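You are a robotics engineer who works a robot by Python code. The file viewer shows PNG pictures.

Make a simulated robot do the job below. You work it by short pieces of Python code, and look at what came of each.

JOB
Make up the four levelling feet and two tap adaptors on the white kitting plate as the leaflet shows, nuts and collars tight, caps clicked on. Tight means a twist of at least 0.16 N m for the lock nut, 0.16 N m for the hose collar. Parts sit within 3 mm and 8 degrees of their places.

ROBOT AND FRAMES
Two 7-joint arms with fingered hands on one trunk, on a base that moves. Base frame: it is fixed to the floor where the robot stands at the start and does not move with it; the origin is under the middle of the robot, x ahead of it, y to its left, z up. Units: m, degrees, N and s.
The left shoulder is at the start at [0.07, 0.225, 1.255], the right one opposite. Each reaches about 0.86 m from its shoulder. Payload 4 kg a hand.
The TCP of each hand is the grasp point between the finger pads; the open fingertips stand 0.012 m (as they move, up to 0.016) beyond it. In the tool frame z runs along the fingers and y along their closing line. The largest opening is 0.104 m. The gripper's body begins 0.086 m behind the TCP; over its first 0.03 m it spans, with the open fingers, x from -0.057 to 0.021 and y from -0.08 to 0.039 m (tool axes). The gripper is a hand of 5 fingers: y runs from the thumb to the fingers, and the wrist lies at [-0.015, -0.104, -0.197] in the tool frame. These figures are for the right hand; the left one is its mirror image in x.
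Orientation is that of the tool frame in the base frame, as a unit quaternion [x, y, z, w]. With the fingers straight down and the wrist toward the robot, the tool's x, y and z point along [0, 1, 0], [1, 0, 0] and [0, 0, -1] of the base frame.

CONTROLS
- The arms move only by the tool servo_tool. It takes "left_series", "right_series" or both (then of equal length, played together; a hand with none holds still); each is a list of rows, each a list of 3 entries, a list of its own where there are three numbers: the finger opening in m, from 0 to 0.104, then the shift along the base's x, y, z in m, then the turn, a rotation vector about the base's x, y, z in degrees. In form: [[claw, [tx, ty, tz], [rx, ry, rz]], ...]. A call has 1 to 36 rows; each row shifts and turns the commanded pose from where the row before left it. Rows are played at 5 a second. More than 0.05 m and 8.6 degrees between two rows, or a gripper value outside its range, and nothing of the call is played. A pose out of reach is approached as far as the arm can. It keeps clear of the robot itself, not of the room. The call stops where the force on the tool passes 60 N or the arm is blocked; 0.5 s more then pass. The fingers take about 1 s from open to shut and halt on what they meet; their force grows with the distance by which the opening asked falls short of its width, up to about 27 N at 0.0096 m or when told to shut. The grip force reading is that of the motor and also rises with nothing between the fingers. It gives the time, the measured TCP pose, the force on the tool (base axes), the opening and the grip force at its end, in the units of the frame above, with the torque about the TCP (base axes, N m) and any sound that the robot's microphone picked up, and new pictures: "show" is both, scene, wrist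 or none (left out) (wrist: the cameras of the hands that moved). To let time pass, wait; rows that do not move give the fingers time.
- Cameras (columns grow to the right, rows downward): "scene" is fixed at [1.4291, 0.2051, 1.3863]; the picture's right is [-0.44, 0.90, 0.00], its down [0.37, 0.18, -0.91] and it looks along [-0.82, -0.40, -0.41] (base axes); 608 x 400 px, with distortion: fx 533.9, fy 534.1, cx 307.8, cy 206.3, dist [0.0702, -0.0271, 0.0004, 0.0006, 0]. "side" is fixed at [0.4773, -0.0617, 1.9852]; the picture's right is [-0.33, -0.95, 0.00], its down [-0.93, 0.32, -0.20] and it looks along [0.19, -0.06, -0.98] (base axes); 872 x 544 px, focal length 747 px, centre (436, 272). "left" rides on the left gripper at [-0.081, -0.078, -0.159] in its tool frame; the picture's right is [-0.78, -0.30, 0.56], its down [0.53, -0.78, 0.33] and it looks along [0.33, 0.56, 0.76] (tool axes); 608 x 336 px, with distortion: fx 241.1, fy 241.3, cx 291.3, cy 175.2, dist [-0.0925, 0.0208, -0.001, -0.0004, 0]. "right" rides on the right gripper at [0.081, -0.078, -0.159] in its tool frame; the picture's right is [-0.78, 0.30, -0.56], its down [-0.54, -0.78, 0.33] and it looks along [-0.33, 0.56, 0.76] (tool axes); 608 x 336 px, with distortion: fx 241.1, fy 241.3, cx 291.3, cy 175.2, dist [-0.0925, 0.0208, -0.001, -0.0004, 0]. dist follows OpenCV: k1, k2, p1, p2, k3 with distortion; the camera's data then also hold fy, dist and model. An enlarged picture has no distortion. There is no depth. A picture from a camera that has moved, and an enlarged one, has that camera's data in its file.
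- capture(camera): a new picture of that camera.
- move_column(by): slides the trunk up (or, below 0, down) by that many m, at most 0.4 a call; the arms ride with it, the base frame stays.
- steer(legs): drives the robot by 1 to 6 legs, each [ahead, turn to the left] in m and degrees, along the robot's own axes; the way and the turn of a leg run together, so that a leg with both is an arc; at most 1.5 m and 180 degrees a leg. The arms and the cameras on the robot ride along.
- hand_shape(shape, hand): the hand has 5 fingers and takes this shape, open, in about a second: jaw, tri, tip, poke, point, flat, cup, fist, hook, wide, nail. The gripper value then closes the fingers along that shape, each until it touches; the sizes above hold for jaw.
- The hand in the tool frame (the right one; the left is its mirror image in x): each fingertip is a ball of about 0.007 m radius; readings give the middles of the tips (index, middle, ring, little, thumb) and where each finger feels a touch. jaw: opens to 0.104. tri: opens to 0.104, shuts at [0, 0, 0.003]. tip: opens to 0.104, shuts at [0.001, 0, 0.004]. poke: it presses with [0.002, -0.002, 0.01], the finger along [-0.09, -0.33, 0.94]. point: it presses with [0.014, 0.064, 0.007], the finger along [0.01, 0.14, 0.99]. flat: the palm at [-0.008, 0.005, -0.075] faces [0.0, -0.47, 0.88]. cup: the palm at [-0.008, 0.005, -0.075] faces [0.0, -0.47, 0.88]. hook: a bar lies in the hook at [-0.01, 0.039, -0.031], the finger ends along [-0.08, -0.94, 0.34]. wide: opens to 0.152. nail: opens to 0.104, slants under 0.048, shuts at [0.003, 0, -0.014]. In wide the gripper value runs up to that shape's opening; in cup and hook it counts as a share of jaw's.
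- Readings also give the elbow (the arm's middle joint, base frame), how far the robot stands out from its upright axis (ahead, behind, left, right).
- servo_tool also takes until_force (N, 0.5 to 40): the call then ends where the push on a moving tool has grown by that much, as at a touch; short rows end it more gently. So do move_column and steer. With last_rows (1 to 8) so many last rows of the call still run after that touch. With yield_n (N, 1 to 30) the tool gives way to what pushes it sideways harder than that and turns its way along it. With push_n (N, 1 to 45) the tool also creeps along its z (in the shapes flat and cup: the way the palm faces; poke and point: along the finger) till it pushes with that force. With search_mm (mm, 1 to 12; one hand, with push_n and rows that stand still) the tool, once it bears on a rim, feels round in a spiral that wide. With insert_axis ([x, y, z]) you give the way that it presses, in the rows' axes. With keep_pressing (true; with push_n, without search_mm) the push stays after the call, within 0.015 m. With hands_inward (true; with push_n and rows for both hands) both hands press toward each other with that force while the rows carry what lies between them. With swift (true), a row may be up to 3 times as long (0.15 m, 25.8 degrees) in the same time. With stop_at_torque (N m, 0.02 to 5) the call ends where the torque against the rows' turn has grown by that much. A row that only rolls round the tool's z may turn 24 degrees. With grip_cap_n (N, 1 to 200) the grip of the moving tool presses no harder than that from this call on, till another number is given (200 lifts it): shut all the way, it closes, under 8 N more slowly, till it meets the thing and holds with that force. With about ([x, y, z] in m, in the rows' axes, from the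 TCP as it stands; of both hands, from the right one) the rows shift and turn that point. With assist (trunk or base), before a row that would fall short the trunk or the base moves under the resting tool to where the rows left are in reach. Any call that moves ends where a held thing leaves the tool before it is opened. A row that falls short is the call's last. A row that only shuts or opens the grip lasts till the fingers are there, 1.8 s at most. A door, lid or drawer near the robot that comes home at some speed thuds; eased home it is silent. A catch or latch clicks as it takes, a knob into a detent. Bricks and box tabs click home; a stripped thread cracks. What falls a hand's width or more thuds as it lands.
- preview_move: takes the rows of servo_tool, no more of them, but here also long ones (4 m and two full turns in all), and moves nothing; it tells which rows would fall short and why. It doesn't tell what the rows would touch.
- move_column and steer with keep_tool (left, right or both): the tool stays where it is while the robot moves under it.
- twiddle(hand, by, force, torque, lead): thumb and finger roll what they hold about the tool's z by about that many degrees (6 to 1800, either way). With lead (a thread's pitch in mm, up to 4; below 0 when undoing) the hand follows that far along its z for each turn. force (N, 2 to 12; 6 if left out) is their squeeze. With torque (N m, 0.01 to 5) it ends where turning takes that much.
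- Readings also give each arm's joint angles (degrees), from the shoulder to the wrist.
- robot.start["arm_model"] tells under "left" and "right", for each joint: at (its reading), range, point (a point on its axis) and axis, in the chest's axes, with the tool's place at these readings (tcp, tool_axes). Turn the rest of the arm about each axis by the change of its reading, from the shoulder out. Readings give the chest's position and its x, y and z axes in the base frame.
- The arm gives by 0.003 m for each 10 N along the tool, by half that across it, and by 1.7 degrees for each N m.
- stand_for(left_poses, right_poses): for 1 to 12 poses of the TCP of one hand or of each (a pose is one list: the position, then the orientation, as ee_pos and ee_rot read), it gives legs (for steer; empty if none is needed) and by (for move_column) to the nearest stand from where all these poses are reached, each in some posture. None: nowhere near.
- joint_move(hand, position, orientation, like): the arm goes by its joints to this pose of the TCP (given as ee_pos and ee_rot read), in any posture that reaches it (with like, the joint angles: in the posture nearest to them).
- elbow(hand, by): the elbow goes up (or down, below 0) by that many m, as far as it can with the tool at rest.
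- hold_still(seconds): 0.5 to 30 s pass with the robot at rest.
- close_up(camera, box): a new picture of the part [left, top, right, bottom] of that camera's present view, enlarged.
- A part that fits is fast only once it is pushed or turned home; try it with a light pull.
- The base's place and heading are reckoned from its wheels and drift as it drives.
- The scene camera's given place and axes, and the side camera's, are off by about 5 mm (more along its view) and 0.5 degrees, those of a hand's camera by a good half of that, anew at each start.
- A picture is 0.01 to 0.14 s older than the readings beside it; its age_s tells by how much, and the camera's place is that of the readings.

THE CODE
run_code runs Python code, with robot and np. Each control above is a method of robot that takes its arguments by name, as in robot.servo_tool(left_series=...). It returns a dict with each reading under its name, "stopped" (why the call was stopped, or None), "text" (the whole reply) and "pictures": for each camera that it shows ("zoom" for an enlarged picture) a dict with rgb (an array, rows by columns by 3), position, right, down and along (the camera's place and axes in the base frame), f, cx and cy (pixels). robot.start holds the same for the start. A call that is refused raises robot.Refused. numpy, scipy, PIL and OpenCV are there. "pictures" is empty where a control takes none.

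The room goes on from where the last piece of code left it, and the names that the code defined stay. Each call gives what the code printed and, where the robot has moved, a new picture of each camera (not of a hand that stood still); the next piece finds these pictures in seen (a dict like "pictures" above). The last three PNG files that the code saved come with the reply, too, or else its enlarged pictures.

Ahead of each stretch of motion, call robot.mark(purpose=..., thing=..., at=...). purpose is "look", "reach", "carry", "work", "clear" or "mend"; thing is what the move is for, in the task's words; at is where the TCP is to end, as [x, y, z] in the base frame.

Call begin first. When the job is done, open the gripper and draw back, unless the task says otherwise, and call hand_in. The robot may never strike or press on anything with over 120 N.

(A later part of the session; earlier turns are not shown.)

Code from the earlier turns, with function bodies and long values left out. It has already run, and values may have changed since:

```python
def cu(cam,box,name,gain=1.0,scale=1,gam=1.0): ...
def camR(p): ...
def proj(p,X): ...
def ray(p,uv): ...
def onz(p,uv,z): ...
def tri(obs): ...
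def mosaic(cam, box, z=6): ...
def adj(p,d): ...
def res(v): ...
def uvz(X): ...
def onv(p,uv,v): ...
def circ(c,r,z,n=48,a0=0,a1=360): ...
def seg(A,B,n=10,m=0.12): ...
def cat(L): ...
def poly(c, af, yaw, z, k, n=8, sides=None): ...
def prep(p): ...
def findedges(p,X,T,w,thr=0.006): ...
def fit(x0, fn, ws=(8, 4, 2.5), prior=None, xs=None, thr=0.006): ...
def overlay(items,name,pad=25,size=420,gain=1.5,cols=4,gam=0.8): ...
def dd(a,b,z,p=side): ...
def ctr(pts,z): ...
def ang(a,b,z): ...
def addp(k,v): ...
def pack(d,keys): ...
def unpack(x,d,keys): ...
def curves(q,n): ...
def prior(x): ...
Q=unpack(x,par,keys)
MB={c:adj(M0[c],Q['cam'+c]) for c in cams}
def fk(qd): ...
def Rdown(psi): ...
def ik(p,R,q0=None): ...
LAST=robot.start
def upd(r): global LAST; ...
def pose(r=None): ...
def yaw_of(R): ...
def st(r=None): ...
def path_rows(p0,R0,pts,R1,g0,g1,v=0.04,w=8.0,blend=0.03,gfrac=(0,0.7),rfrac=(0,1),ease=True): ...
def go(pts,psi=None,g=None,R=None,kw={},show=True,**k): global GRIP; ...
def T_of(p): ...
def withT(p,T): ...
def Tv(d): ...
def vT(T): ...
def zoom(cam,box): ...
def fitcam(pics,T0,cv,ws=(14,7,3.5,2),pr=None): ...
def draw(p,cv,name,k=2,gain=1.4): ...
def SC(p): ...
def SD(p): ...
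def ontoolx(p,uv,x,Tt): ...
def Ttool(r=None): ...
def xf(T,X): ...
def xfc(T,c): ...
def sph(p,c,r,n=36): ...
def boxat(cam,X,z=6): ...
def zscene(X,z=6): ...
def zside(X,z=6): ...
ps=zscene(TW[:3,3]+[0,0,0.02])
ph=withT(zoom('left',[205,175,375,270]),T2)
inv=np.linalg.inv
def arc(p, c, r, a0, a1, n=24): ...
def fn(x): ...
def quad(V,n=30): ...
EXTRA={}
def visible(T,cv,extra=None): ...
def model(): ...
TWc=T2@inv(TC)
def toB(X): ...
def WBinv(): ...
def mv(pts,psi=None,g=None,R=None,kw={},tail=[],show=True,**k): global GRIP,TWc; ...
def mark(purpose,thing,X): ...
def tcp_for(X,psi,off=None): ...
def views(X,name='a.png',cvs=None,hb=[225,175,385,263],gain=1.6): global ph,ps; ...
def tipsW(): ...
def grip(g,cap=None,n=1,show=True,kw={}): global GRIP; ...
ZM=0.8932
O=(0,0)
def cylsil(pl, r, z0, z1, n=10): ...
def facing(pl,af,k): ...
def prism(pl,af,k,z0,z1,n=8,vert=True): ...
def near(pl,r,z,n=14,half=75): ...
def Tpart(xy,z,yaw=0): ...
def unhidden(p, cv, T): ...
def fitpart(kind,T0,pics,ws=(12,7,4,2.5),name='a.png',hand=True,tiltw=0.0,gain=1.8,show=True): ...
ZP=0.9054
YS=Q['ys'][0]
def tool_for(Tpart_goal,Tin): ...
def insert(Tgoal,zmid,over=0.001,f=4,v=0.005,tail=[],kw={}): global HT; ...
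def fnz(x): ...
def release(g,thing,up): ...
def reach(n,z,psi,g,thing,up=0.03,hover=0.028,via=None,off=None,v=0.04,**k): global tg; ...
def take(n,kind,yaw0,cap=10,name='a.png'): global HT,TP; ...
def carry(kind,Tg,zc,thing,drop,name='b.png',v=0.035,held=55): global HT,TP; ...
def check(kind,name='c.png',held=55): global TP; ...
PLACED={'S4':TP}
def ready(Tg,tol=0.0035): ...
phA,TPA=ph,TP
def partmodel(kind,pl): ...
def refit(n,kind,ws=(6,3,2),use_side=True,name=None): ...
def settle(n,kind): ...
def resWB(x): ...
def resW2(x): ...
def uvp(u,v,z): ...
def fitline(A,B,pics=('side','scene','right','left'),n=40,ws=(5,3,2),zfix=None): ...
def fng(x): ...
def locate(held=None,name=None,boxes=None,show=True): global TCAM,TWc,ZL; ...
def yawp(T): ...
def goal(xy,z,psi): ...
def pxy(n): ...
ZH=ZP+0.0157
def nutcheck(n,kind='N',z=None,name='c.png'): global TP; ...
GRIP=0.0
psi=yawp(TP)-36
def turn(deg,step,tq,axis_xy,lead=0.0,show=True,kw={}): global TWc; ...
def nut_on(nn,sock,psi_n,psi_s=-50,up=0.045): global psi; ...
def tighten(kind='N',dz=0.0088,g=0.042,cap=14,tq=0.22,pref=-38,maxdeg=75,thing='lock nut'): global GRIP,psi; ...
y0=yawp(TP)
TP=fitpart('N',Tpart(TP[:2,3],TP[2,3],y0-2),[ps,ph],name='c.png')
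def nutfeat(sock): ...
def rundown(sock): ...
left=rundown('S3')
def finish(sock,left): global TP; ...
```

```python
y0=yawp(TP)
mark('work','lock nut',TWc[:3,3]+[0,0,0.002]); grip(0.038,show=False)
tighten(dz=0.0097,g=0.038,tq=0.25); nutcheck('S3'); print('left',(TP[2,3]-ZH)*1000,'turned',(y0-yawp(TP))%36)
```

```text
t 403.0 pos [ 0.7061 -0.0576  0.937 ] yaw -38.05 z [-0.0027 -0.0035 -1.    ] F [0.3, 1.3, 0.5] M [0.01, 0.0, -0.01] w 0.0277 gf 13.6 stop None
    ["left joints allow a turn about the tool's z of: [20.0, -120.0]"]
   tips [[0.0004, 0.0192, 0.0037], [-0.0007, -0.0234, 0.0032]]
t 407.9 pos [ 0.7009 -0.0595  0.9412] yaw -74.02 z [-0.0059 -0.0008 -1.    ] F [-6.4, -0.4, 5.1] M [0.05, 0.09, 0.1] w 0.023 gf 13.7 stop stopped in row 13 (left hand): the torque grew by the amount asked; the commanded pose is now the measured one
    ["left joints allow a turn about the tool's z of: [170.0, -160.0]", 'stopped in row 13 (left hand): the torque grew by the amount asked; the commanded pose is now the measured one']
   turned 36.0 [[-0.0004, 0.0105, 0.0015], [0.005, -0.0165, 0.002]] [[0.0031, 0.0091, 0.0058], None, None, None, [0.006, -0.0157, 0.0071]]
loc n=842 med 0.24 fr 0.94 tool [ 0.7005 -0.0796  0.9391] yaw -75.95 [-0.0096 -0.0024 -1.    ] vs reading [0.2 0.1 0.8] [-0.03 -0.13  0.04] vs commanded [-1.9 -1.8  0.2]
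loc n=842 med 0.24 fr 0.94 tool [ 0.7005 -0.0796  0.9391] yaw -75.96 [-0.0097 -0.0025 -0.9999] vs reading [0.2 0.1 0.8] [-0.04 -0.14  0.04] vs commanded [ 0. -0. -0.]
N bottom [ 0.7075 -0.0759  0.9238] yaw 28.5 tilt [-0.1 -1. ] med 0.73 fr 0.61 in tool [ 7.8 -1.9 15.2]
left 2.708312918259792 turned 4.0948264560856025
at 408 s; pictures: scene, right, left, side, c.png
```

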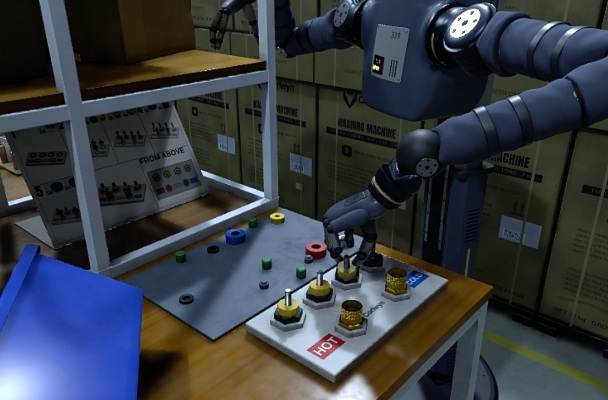

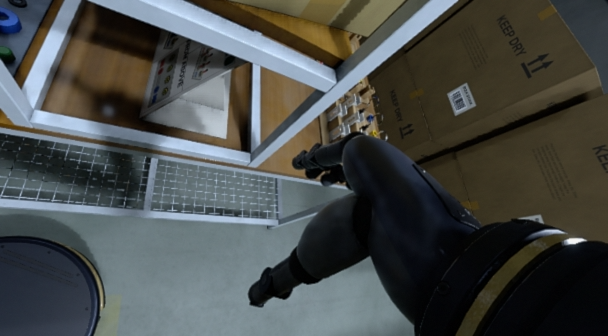

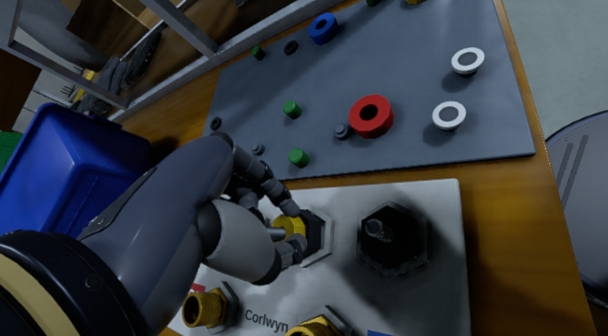

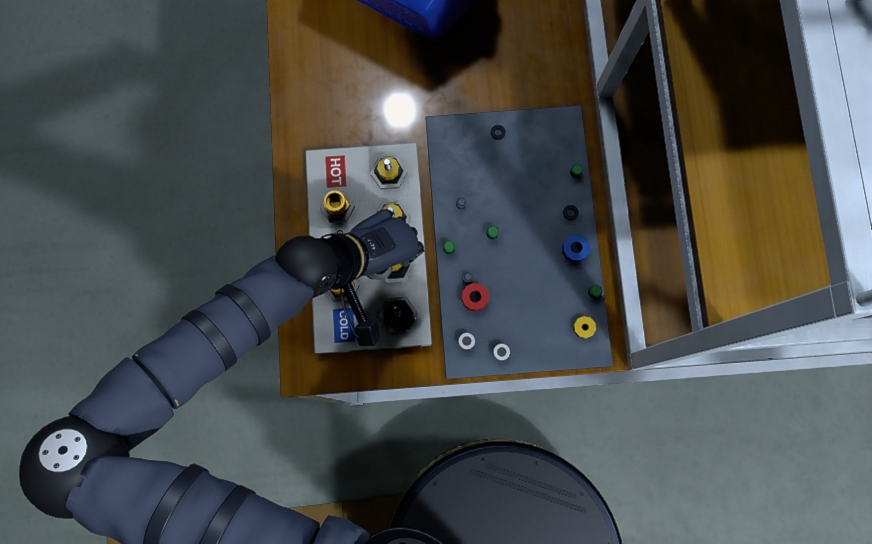

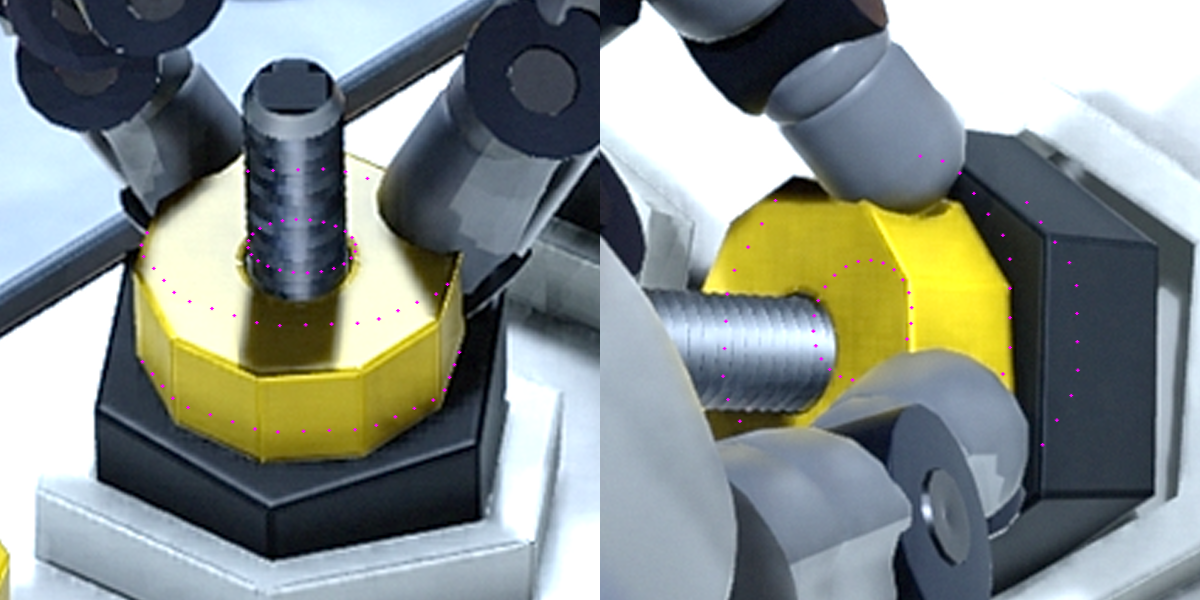

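```python
print(LAST['text'][:900])
mark('mend','levelling foot',TWc[:3,3])
grip(0.046)
locate(held=45); views(np.r_[pxy('S3'),0.93],name='a.png')
```

```text
clock: 407.9
left_ee_pos: [0.7009, -0.0595, 0.9412]
left_ee_rot: [0.99, 0.139, -0.003, 0.0]
left_ft_force: [-6.4, -0.4, 5.1]
left_moment: [0.05, 0.09, 0.1]
left_grip_width: 0.023
left_finger_force: 13.7
left_shape: tip
left_fingertips: [[-0.0004, 0.0105, 0.0015], [0.0072, -0.0029, -0.0583], [0.0257, -0.003, -0.0659], [0.0375, -0.0059, -0.0711], [0.005, -0.0165, 0.002]]
left_touch: [[0.0031, 0.0091, 0.0058], -, -, -, [0.006, -0.0157, 0.0071]]
left_joint angles: [39.9, 90.6, -62.3, 115.3, 93.2, -33.2, -19.8]
left_elbow: [0.5289, 0.302, 1.2479]
right_ee_pos: [0.2125, -0.598, 1.2017]
right_ee_rot: [0.898, 0.439, 0.003, -0.019]
right_ft_force: [-0.1, 0.4, -0.4]
right_moment: [-0.01, 0.03, 0.0]
right_grip_width: 0.1037
right_finger_force: 0.0
right_shape: jaw
right_fingertips: [[0.0065, 0.0582, 0.003], [-0.0112, 0.0592, 0.0028], [-0.0283, 0.0596, -0.0002], [-0.0429, 0.0571, -0.0191], [0.0, -0.
t 409.6 pos [ 0.7026 -0.0597  0.94  ] yaw -74.13 z [-0.0062  0.0012 -1.    ] F [0.2, -0.5, 0.3] M [0.02, 0.01, -0.01] w 0.0469 gf 0.1 stop None
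    ["left joints allow a turn about the tool's z of: [170.0, -160.0]"]
   tips [[0.0005, 0.0303, 0.004], [0.0002, -0.0302, 0.0025]]
loc n=844 med 0.23 fr 0.95 tool [ 0.7022 -0.0799  0.9384] yaw -76.09 [-0.0081 -0.0005 -1.    ] vs reading [-0.9  0.   0.4] [-0.1  -0.07  0.04] vs commanded [ 1.7 -0.2 -0.8]
at 410 s; pictures: scene, left, side, a.png
```

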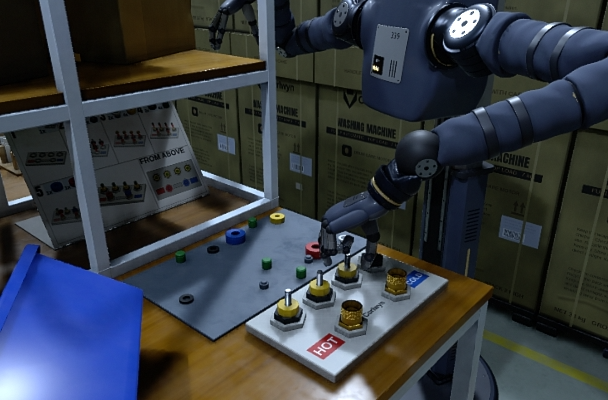

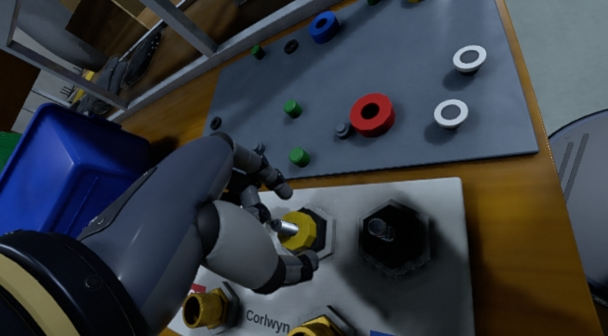

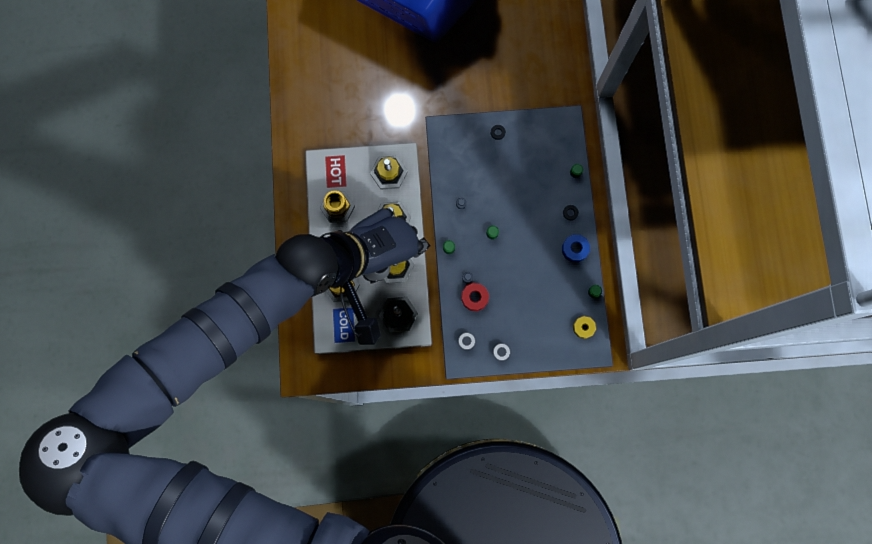

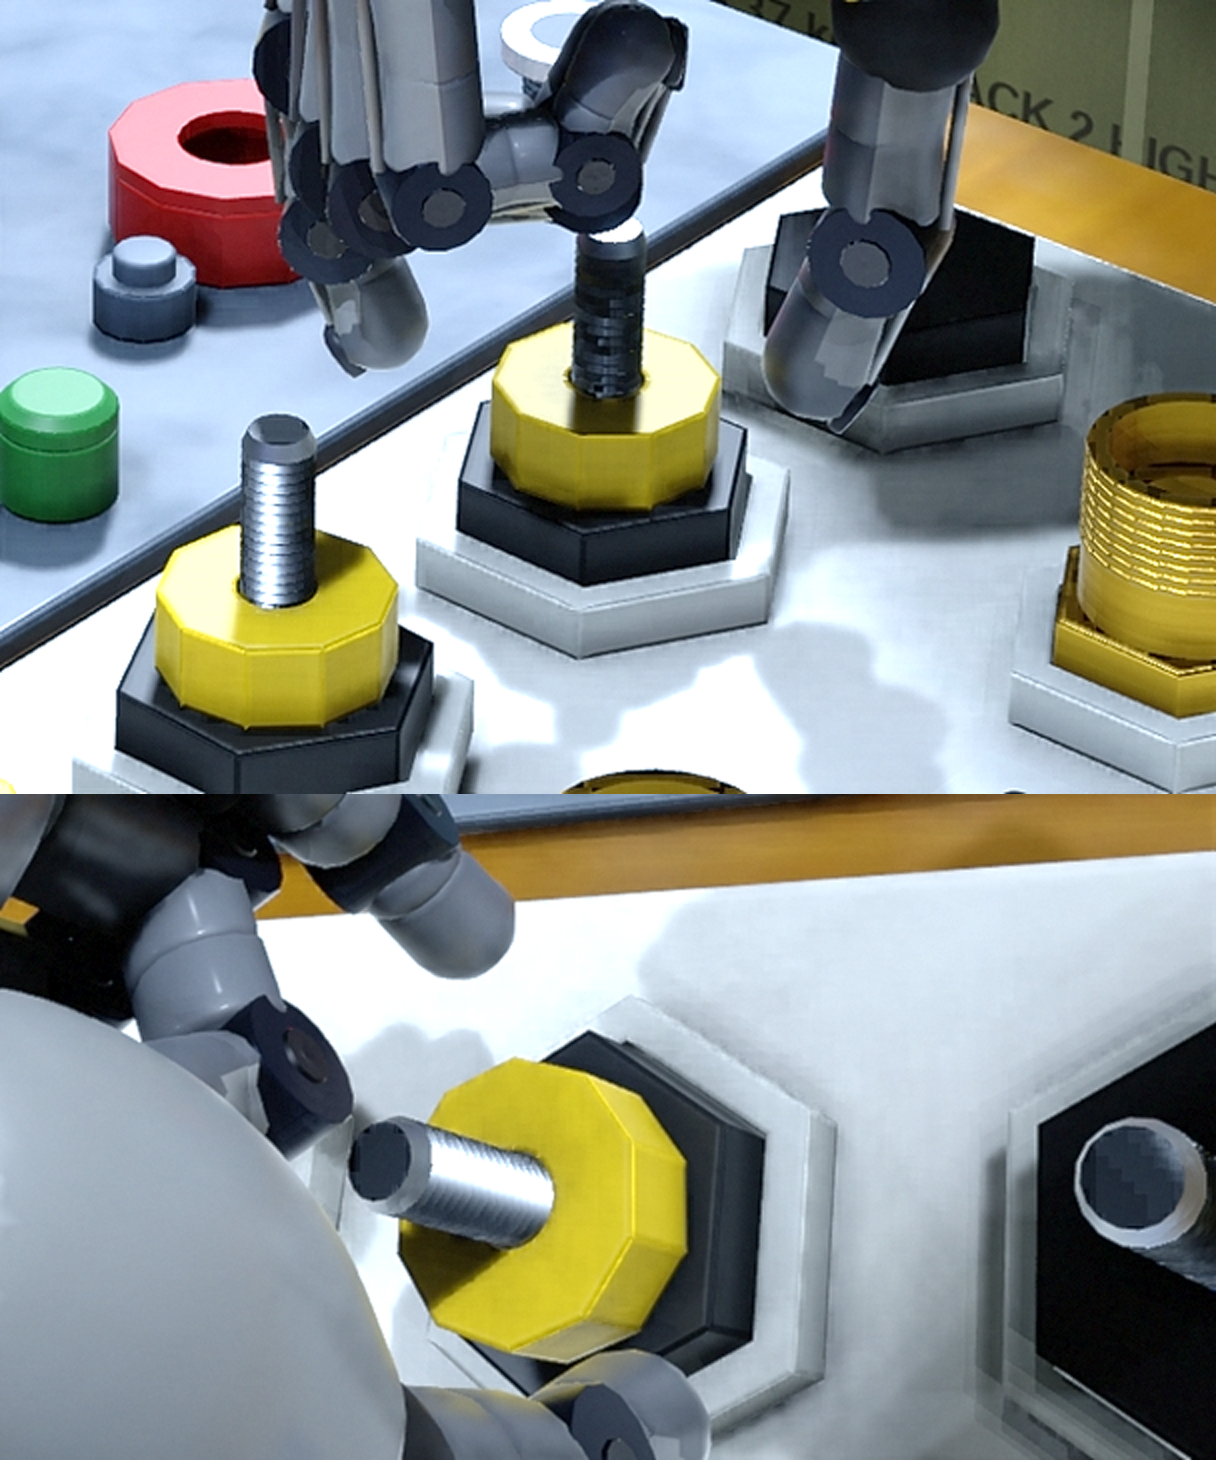

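```python
def asm_fit(sock,pics,y0=None,name=None):
    xy=pxy(sock)
    def cvs(d,p):
        Tn=Tpart(d[:2],d[2],d[3]); Tf=Tpart(d[:2],d[5],d[4]); pl=xf(inv(Tf),p['position'])
        f=poly(O,.0377,0,.0157,6,10); k=(f[0][:,:2]@pl[:2]/np.hypot(*pl[:2])>-0.006)
        return cat([xfc(Tn,prism(xf(inv(Tn0),p['position']),.0306,10,0,.0119,5,False)),xfc(Tf,(f[0][kk[id(p)]],f[1][kk[id(p)]])),xfc(Tf,circ(O,.004,.052,16))])
    best=None
    for y in (np.arange(0,36,6) if y0 is None else [y0]):
        Tn0=Tpart(xy,ZH,y); kk={}
        for p in pics:
            pl=xf(inv(Tpart(xy,ZP,YS)),p['position']); f=poly(O,.0377,0,.0157,6,10); kk[id(p)]=(f[0][:,:2]@pl[:2]/np.hypot(*pl[:2])>-0.006)
        d,med,fr=fit(np.r_[xy,ZH+0.0004,y,YS-2,ZP],lambda d:[(p,cvs(d,p)) for p in pics],ws=(6,3,2),xs=[1e-3]*3+[1,1,1e-3])
        if best is None or med<best[1]: best=(d,med,fr,[(p,cvs(d,p)) for p in pics])
    d=best[0]; print(sock,'xy off',((d[:2]-Q[sock])*1000).round(1),'nut z-ZH %.2f foot z-ZP %.2f nut yaw %.1f foot yaw %.1f rel %.1f med %.2f'%((d[2]-ZH)*1e3,(d[5]-ZP)*1e3,d[3]%36,d[4],(d[3]-d[4])%36,best[1]))
    if name: overlay(best[3],name,size=500)
    return d
d3=asm_fit('S3',[ps,ph],name='a.png')
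```

```text
S3 xy off [ 0.6 -0.2] nut z-ZH 0.38 foot z-ZP -0.16 nut yaw 27.5 foot yaw -17.8 rel 9.4 med 0.48
at 410 s; pictures: a.png
```

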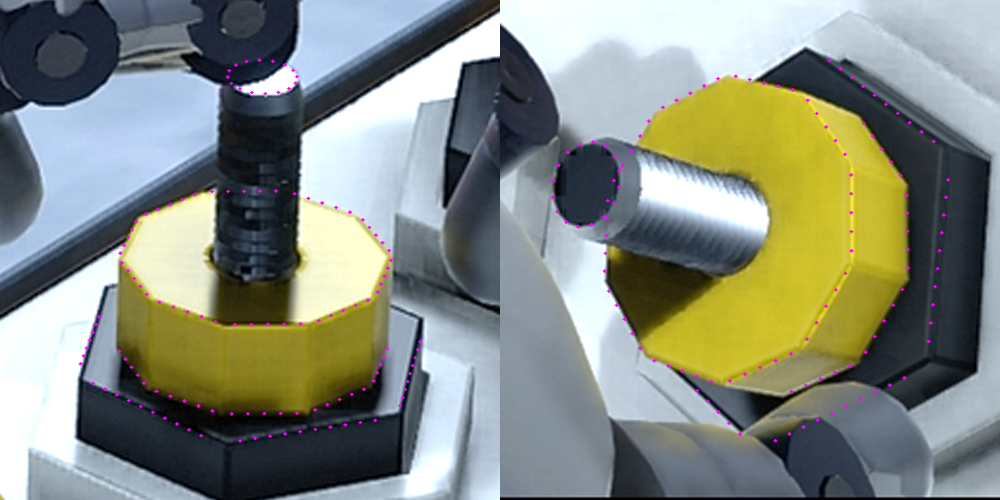

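```python
PLACED['S3']=Tpart(d3[:2],ZP,d3[4])
mark('clear','lock nut',TWc[:3,3]+[0,0,0.04])
nut_on('N4','S4',Q['yN4'][0]-72,psi_s=-55,up=0.04); nutfeat('S4')
assert 5<(TP[2,3]-ZH)*1000<7
left=rundown('S4')
```

```text
rows 11 t 412.4 pos [ 0.5405 -0.2924  0.9262] yaw -66.23 z [ 0.0043 -0.0011 -1.    ] F [0.0, -0.2, -0.3] M [0.01, 0.01, 0.0] w 0.0469 gf 0.1 stop None
    ["left joints allow a turn about the tool's z of: [220.0, -50.0]"]
loc n=79 med 0.15 fr 1.00 tool [ 0.5328 -0.3082  0.9245] yaw -68.14 [ 0.0033 -0.0021 -1.    ] vs reading [-0.5  0.6  0.4] [-0.02 -0.02  0.03] vs commanded [ 1.3  0.4 -3.1]
t 415.3 pos [ 0.5399 -0.2938  0.9096] yaw -66.10 z [ 0.0047 -0.0031 -1.    ] F [-0.7, -0.4, -0.3] M [0.02, 0.03, -0.03] w 0.026 gf 7.4 stop None
    ["left joints allow a turn about the tool's z of: [220.0, -60.0]"]
   tips [[-0.0015, 0.0188, 0.0043], [0.0, -0.0235, 0.0036]]
loc n=20 med 0.04 fr 1.00 tool [ 0.5319 -0.3084  0.9075] yaw -67.97 [ 0.0032 -0.0012 -1.    ] vs reading [-0.5  0.3 -0.1] [-0.   -0.    0.02] vs commanded [0.4 0.2 1.9]
N bottom [ 0.5307 -0.3076  0.8936] yaw 1.1 tilt [-0.1  0.2] med 0.25 fr 0.87 in tool [-0.8 -1.2 13.9]
rows 12 t 418.7 pos [ 0.6378 -0.0395  0.9769] yaw -53.17 z [-0.0101  0.0051 -0.9999] F [-0.9, 0.6, 0.2] M [0.0, 0.02, 0.02] w 0.0253 gf 7.7 stop None
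    ["left joints allow a turn about the tool's z of: [10.0, -120.0]"]
loc n=792 med 0.18 fr 0.97 tool [ 0.6381 -0.0575  0.9754] yaw -54.95 [-0.0107  0.0048 -0.9999] vs reading [-0.4 -0.2 -0.2] [-0.04 -0.07  0.01] vs commanded [ 0.4  0.7 -0.9]
N bottom [ 0.6369 -0.0569  0.9619] yaw 12.7 tilt [ 0.5 -0.3] med 0.29 fr 0.93 in tool [-0.6 -1.1 13.6]
   off mm [ 0.6  0.8 -0.5]
rows 10 t 421.4 pos [ 0.6367 -0.0417  0.9415] yaw -53.06 z [ 0.0013  0.0025 -1.    ] F [1.5, -0.3, 0.8] M [-0.02, 0.02, -0.01] w 0.0264 gf 7.3 stop stopped in row 10 (left hand): the force on the tool changed by as much as was asked; the commanded pose now lies on the row's line, as far along as the tool got
    ["left joints allow a turn about the tool's z of: [10.0, -120.0]", "stopped in row 10 (left hand): the force on the tool changed by as much as was asked; the commanded pose now lies on the row's line, as far along as the tool got"]
loc n=688 med 0.16 fr 0.96 tool [ 0.6367 -0.0585  0.9406] yaw -55.00 [-0.0003  0.0017 -1.    ] vs reading [-0.2 -0.7 -0.3] [ 0.03 -0.01  0.02] vs commanded [-0.2  1.2  0.6]
N bottom [ 0.6357 -0.0576  0.9272] yaw 13.0 tilt [ 0.  -0.1] med 0.41 fr 0.83 in tool [-0.3 -1.2 13.4]
[ 0.6363 -0.0576] bottom above hex 6.141300930353588
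t 474.9 pos [ 0.6368 -0.041   0.9368] yaw -53.06 z [ 0.0013  0.0025 -1.    ] F [0.0, -0.7, 0.5] M [0.0, 0.02, -0.04] w 0.0352 gf 0.1 stop None
    ['fingers rolled: 977.0', 'strokes: 27']
loc n=666 med 0.16 fr 0.96 tool [ 0.6369 -0.0582  0.9358] yaw -54.99 [-0.0005  0.0022 -1.    ] vs reading [-0.3 -0.3 -0.6] [ 0.01 -0.01  0.09] vs commanded [ 0.2  0.2 -4.9]
N bottom [ 0.6364 -0.0574  0.9226] yaw 20.0 tilt [ 0.1 -0.2] med 0.39 fr 0.81 in tool [ 0.  -1.  13.2]
sank mm 4.653078070147809 left 1.488222860205779
at 475 s; pictures: scene, left, side, a.png, b.png, c.png
```

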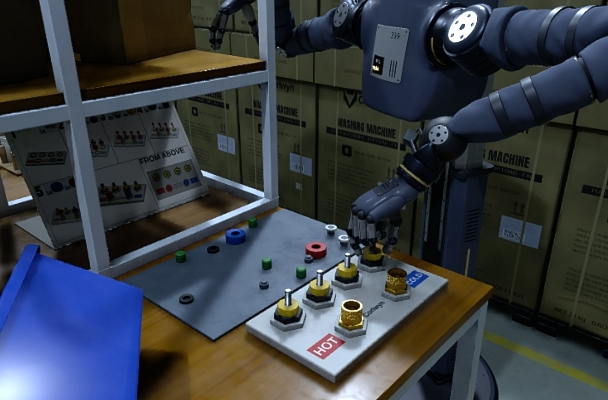

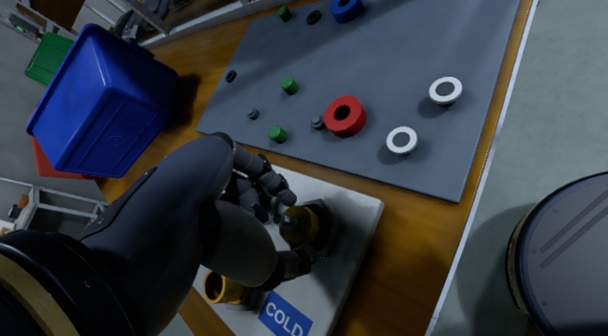

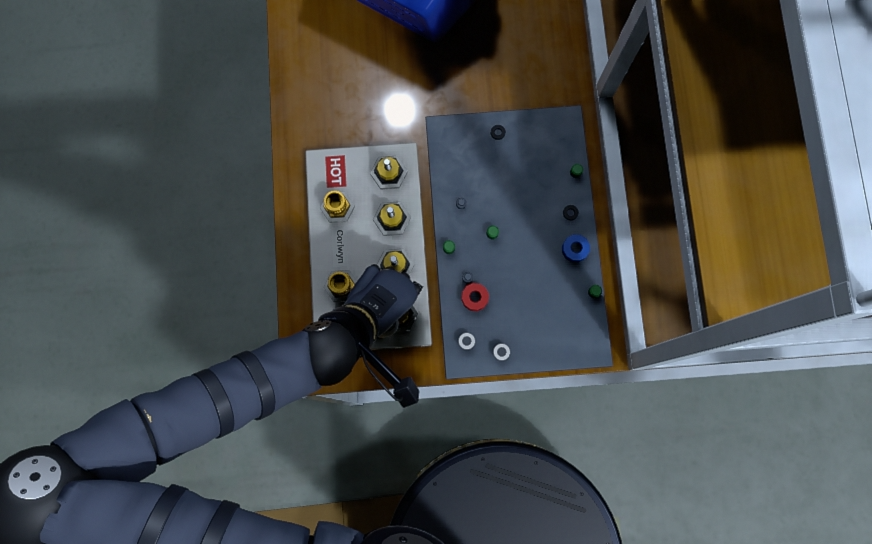

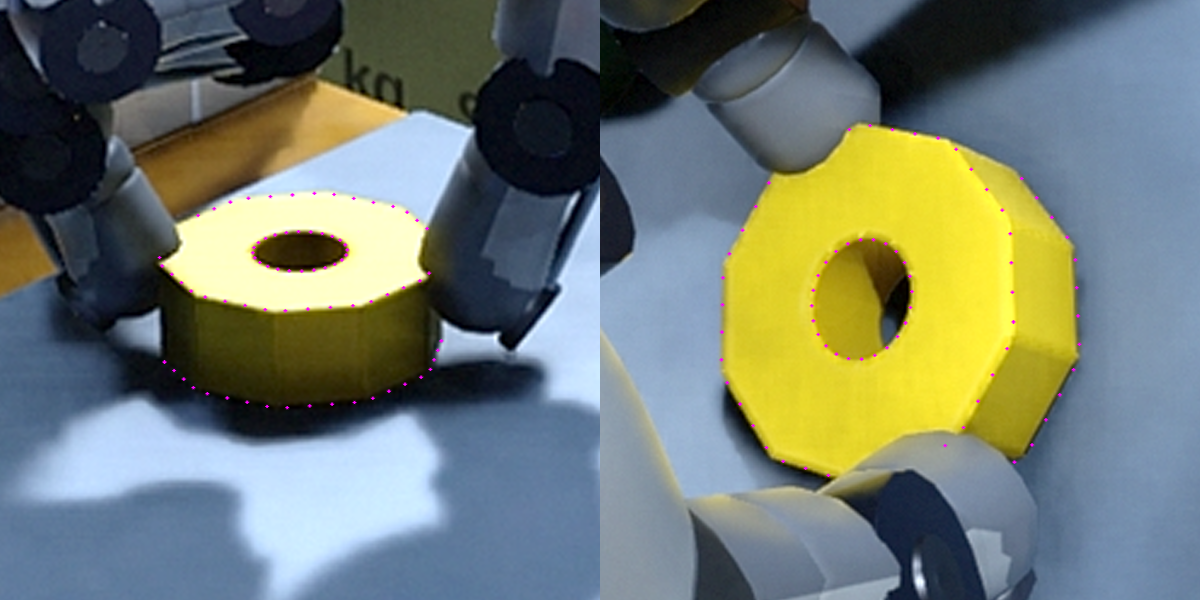

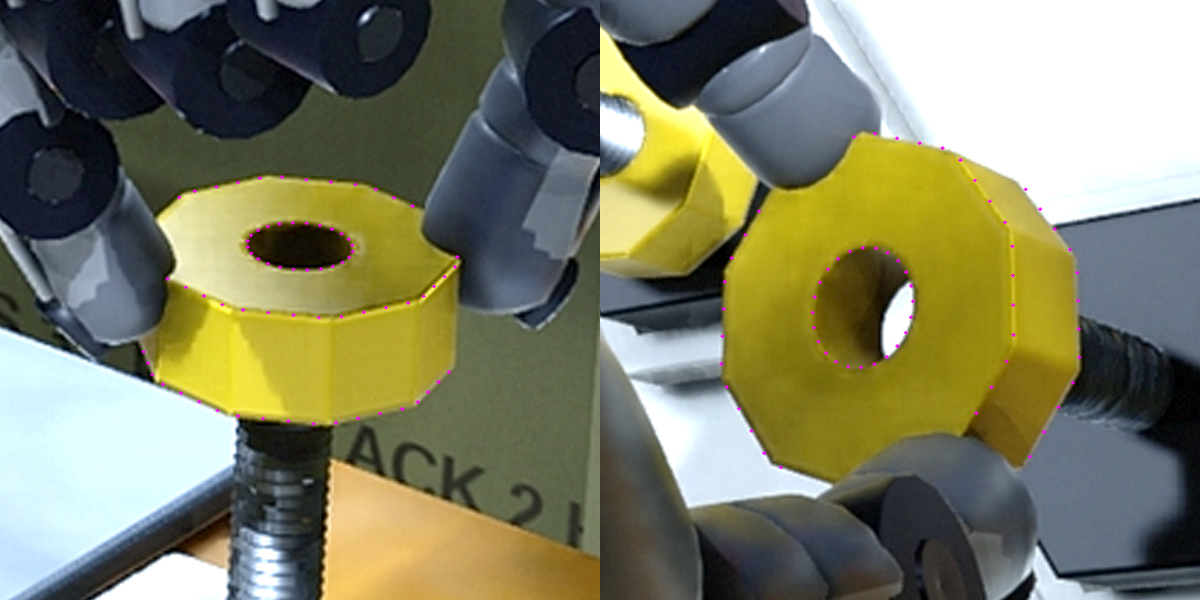

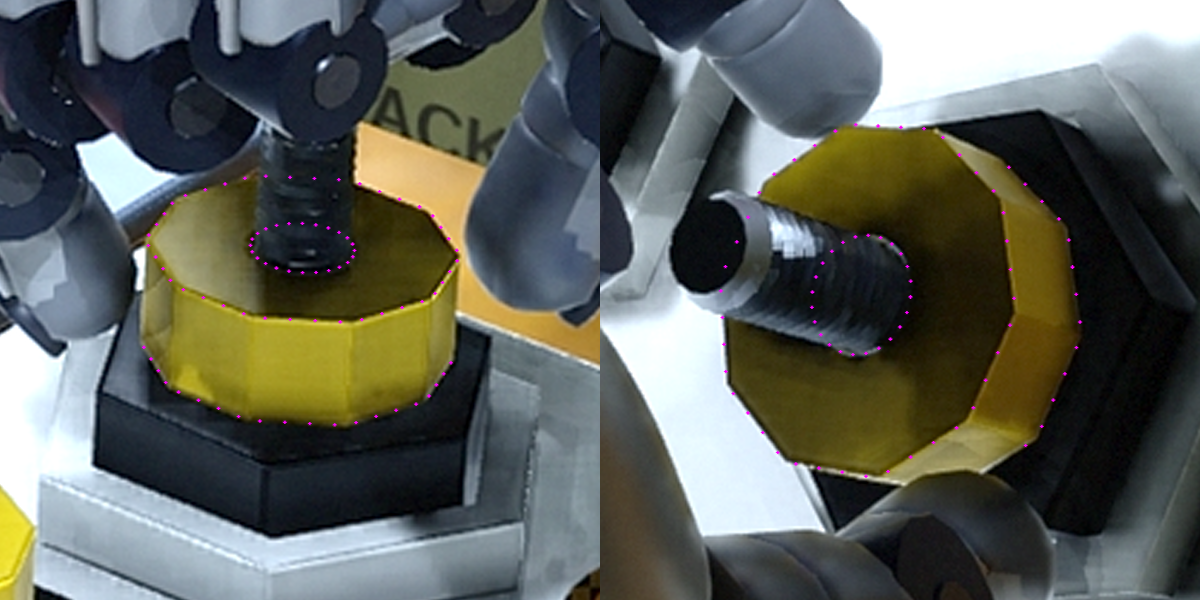

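```python
by=float((left-0.42)/1.72*360)
upd(robot.twiddle(hand='left',by=by,force=6,lead=1.8)); st()
nutcheck('S4',name='a.png'); left=(TP[2,3]-ZH)*1000; print('left',left,LAST['left_joint angles'])
print(robot.preview_move(left_series=[[0.036,[0,0,0],[0,0,8]]]*2+[[0.036,[0,0,0],[0,0,-8]]]*7)['text'])
```

```text
t 493.8 pos [ 0.6371 -0.0417  0.9368] yaw -53.06 z [ 0.0013  0.0025 -1.    ] F [0.2, 0.1, -0.4] M [0.01, -0.01, 0.03] w 0.0369 gf 0.0 stop None
    ['fingers rolled: 223.0', 'strokes: 8']
loc n=667 med 0.14 fr 0.96 tool [ 0.6368 -0.0586  0.9349] yaw -54.98 [ 0.0001  0.0025 -1.    ] vs reading [ 0.3 -0.  -0.1] [ 0.   -0.04  0.03] vs commanded [-0.1 -0.4 -0.9]
N bottom [ 0.6367 -0.0574  0.9215] yaw 17.4 tilt [ 0.2 -0.2] med 0.40 fr 0.82 in tool [ 0.6 -1.1 13.4]
left 0.4167036065009233 [32.8, 99.8, -66.5, 135.2, 39.0, -30.1, 48.8]
every row is in reach
left fingertips at the last pose, as now bent (base frame): [[0.636, -0.064, 0.932], [0.645, -0.037, 0.987], [0.662, -0.034, 0.995], [0.673, -0.035, 1.001], [0.638, -0.013, 0.934]]
at 494 s; pictures: scene, side, a.png
```

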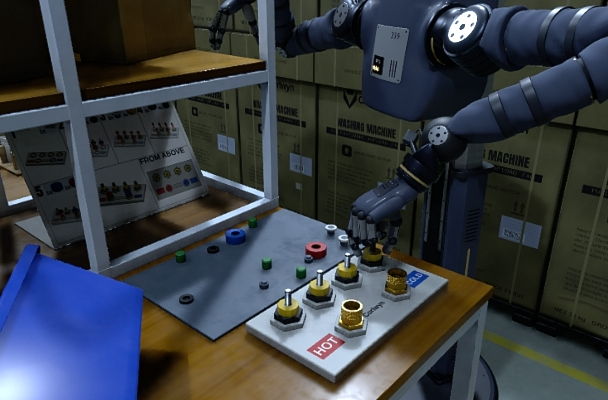

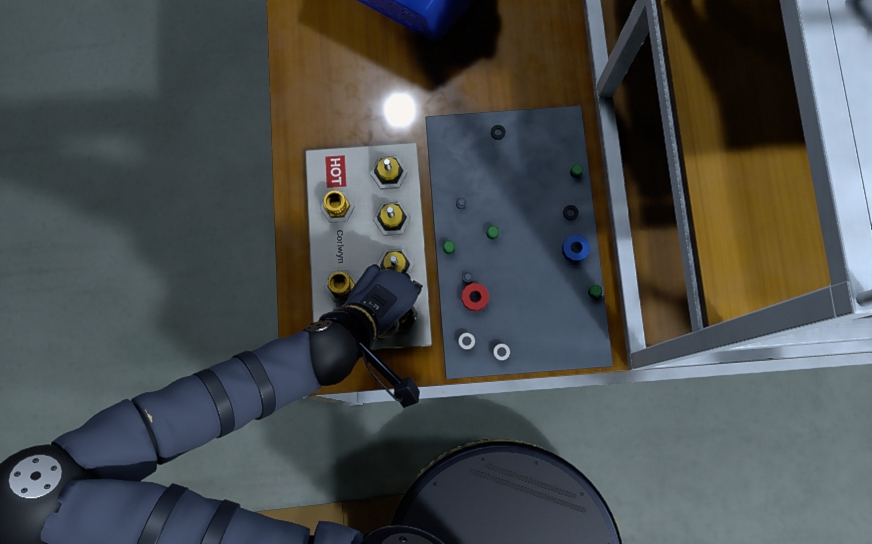

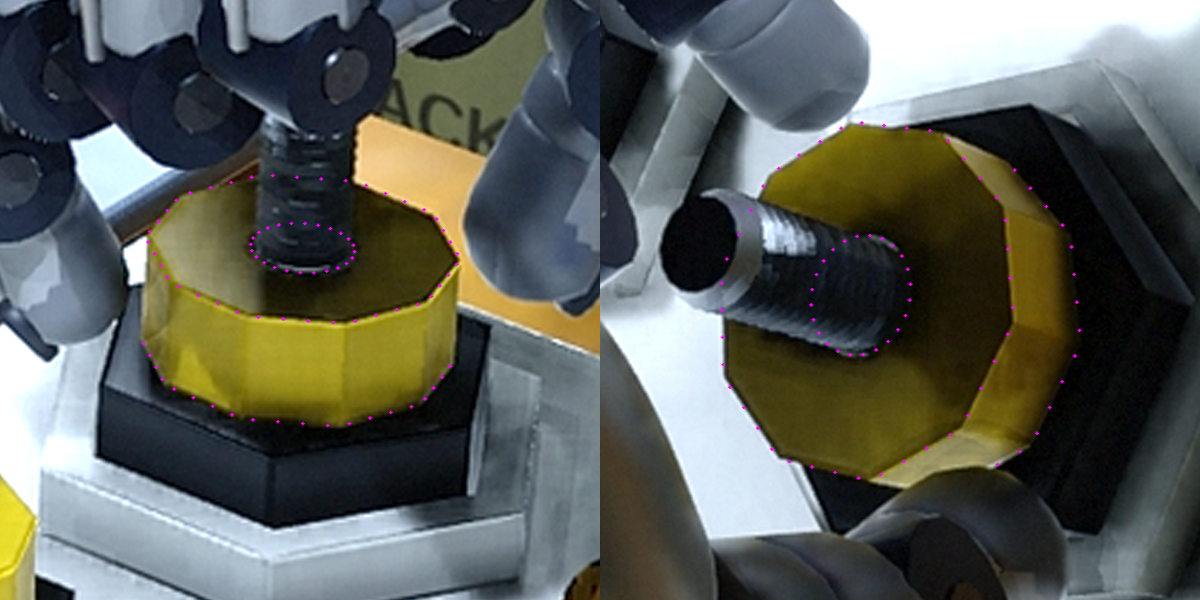

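```python
def tighten2(kind='N',zb=0.0121,g=0.040,cap=14,tq=0.24,pref=-45,maxdeg=60,thing='lock nut',off=(-0.0013,-0.0012)):
    global psi,GRIP
    k={'N':36,'K':30}[kind]; y=yawp(TP); psi=y+np.round((pref-y)/k)*k
    o=np.r_[off,zb]; t=tcp_for(TP[:3,3],psi,o)
    mark('work',thing,t); GRIP=g
    mv([t],psi=psi,g=g,v=0.004,w=8,show=False); locate(held=40,show=False)
    e=xf(inv(TWc),TP[:3,3])-o; print('pinch error',(e*1000).round(1))
    if abs(e[0])>0.001 or abs(e[2])>0.0008:
        mv([t],psi=psi,g=g,v=0.004,w=8,show=False); locate(held=40,show=False); print('pinch error',((xf(inv(TWc),TP[:3,3])-o)*1000).round(1))
    grip(0.0,cap=cap)
    return turn(maxdeg,3,tq,TP[:2,3],lead=0.0)
y0=yawp(TP)
tighten2(pref=-55); nutcheck('S4'); print('left',(TP[2,3]-ZH)*1000,'turned',(y0-yawp(TP))%36)
```

```text
pinch error [-0.3 -0.3 -0.1]
t 495.9 pos [ 0.6385 -0.0388  0.9347] yaw -53.06 z [-0.0006 -0.0044 -1.    ] F [-0.4, 0.0, -0.1] M [0.0, 0.0, 0.04] w 0.0233 gf 14.6 stop None
    ["left joints allow a turn about the tool's z of: [0.0, -120.0]"]
   tips [[-0.0005, 0.0193, 0.0038], [-0.0003, -0.0203, 0.0029]]
t 500.6 pos [ 0.6394 -0.0399  0.9353] yaw -95.50 z [-0.0023 -0.0059 -1.    ] F [2.2, 1.2, 0.1] M [0.0, -0.03, 0.21] w 0.024 gf 13.8 stop stopped in row 16 (left hand): the torque grew by the amount asked; the commanded pose is now the measured one
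    ["left joints allow a turn about the tool's z of: [170.0, -10.0]", 'stopped in row 16 (left hand): the torque grew by the amount asked; the commanded pose is now the measured one']
   turned 42.4 [[-0.0017, 0.0179, 0.0039], [-0.0008, -0.0207, 0.0032]] [[-0.0019, 0.0139, 0.0041], None, None, None, [0.0002, -0.0161, 0.0027]]
loc n=560 med 0.18 fr 0.97 tool [ 0.6384 -0.0586  0.9336] yaw -97.38 [-0.0038 -0.0049 -1.    ] vs reading [-0.3  0.4  0.6] [-0.03  0.05 -0.01] vs commanded [-1.3  0.2 -0.5]
N bottom [ 0.6364 -0.0576  0.9216] yaw 17.5 tilt [-0.5 -0.9] med 0.38 fr 0.79 in tool [-2.1 -0.9 12. ]
left 0.5466788260928279 turned 35.92301403906042
at 501 s; pictures: scene, left, side, c.png
```

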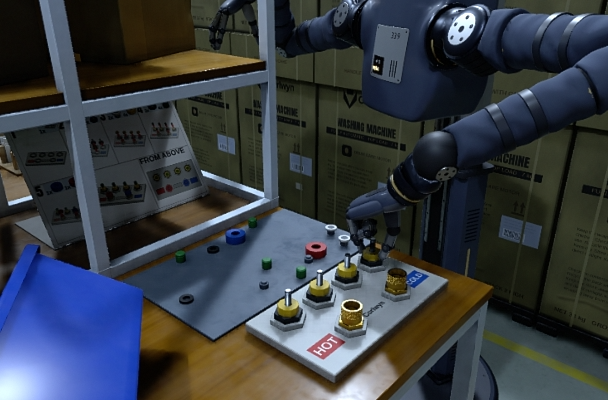

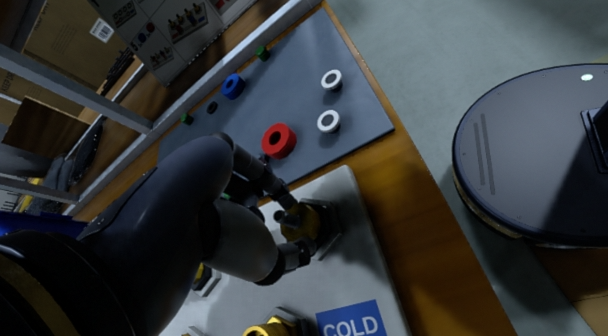

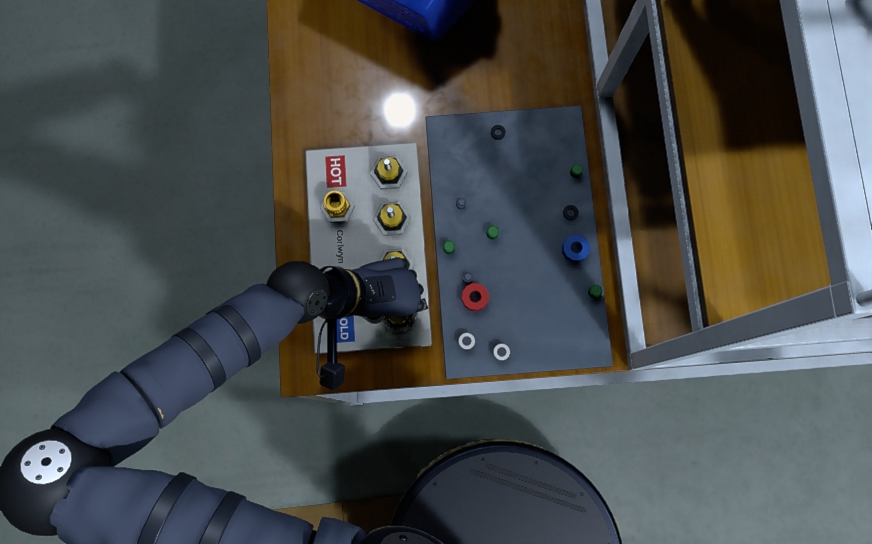

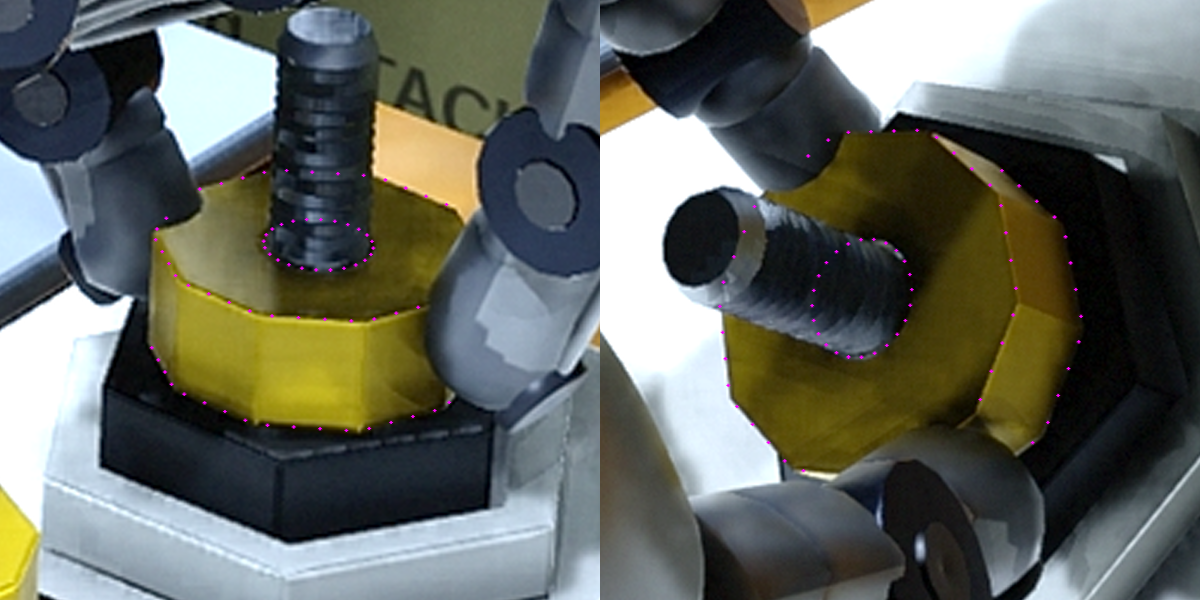

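```python
PLACED['N_S4']=TP
# adaptor ledge from the earlier close hand picture and the start top view
def fnl(x):
    pl=xf(inv(TPA),phA['position']); a=np.degrees(np.arctan2(pl[1],pl[0]))+180
    o=[(phA,xfc(TPA,cat([circ(O,x[0],x[1],24,a-80,a+80),circ(O,.0122,x[1],16,a-50,a+50)])))]
    for n in('A1','A2'): o.append((MB['side'],xfc(Tpart(Q[n],ZM),circ(O,x[0],x[1],24,-100,60))))
    return o
x,med,fr=fit([.0088,.0285],fnl,ws=(14,7,3),xs=[1e-3]*2); print('lower bore r, ledge depth',x[0],.0373-x[1],med,fr)
it=fnl(x)
def fnw(x):
    o=[]
    for n in('W1','W2'):
        T=Tpart(Q[n],ZM); pl=xf(inv(T),MB['scene']['position'])
        o.append((MB['scene'],xfc(T,cat([cylsil(pl,x[0],0.002,0.008,8),near(pl,.0116,x[1],12,60),near(pl,x[0],x[2],10,60)]))))
    return o
x,med,fr=fit([.0078,.013,0.0],fnw,ws=(5,3),xs=[1e-3]*3); print('body r, flange underside, bottom',x,med,fr)
overlay(it+fnw(x),'a.png',size=400,cols=3,pad=40,gain=2.2)
for n in ('SH',): refit(n,'A')
```

```text
lower bore r, ledge depth 0.008479746235103388 0.009214482553492154 0.34099299137370614 0.8604651162790697
body r, flange underside, bottom [0.0078 0.012  0.0005] 0.21397523320533732 0.9078947368421053
SH [  0.8201  -0.0227   0.9052 -16.0199] vs socket [0.3 0.1] 0.29 0.91
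at 501 s; pictures: a.png
```

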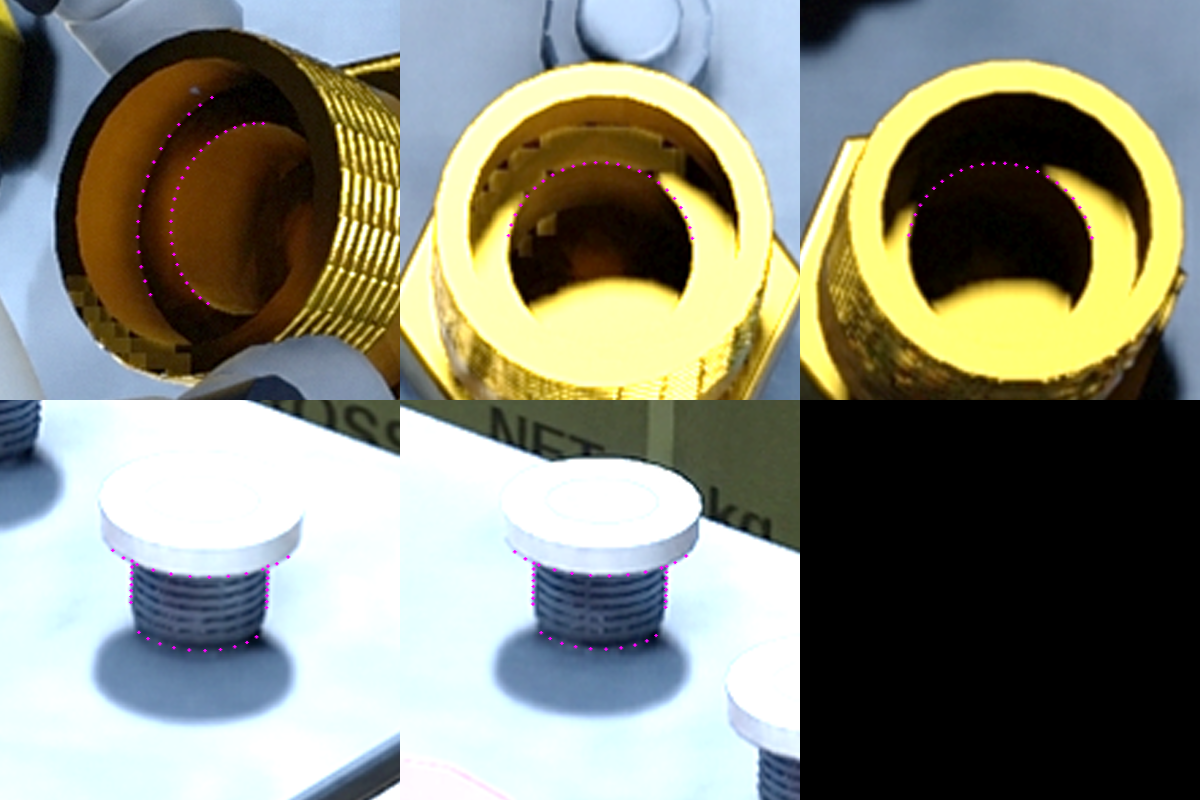

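```python
release(0.044,'lock nut',0.04)
psi=-65
p0=TWc[:3,3].copy(); h=np.r_[Q['W1'],0.95]
mark('reach','filter',np.r_[Q['W1'],0.912])
mv([np.r_[p0[:2],0.976],np.r_[h[:2],0.972],h],psi=psi,g=0.06,rfrac=(0.25,0.95),gfrac=(0.4,1),blend=0.025)
r=upd(robot.hand_shape(shape='nail',hand='left')); GRIP=0.104; print(r['left_fingertips'],r['left_grip_width'])
mv([np.r_[Q['W1'],0.932]],psi=psi,g=0.034,v=0.005,gfrac=(0,0.8)); print(LAST['left_fingertips'])
locate(); views(TWc[:3,3],cvs=lambda p:cat([sph(p,t,r_) for t,r_ in zip(tipsW(),(.0068,.0079))]),hb=[215,160,385,254])
```

```text
rows 8 t 504.9 pos [ 0.5692 -0.1231  0.9513] yaw -63.51 z [ 0.0005 -0.0019 -1.    ] F [-0.1, 0.5, -0.1] M [-0.02, -0.03, 0.0] w 0.0621 gf 0.0 stop None
    ["left joints allow a turn about the tool's z of: [230.0, -10.0]"]
[[0.0001, 0.0585, 0.0024], [0.0077, -0.0039, -0.0485], [0.0252, -0.006, -0.0565], [0.036, -0.0083, -0.0622], [0.0002, -0.06, 0.0022]] 0.1039
rows 5 t 507.2 pos [ 0.5697 -0.1217  0.9341] yaw -63.65 z [ 0.0005 -0.0019 -1.    ] F [0.2, 0.1, -0.2] M [0.0, 0.02, -0.02] w 0.0383 gf 4.5 stop None
    ["left joints allow a turn about the tool's z of: [230.0, -20.0]"]
[[-0.0013, 0.0239, -0.0138], [0.0089, -0.0032, -0.0481], [0.0248, -0.0074, -0.0561], [0.0366, -0.0097, -0.0619], [-0.0023, -0.0261, -0.015]]
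loc n=438 med 0.18 fr 0.97 tool [ 0.5671 -0.1388  0.9328] yaw -65.45 [-0.0015 -0.004  -1.    ] vs reading [-1.   0.9  0.1] [-0.11 -0.1  -0.07] vs commanded [-0.5 -0.3  0.8]
at 507 s; pictures: scene, left, side, a.png
```

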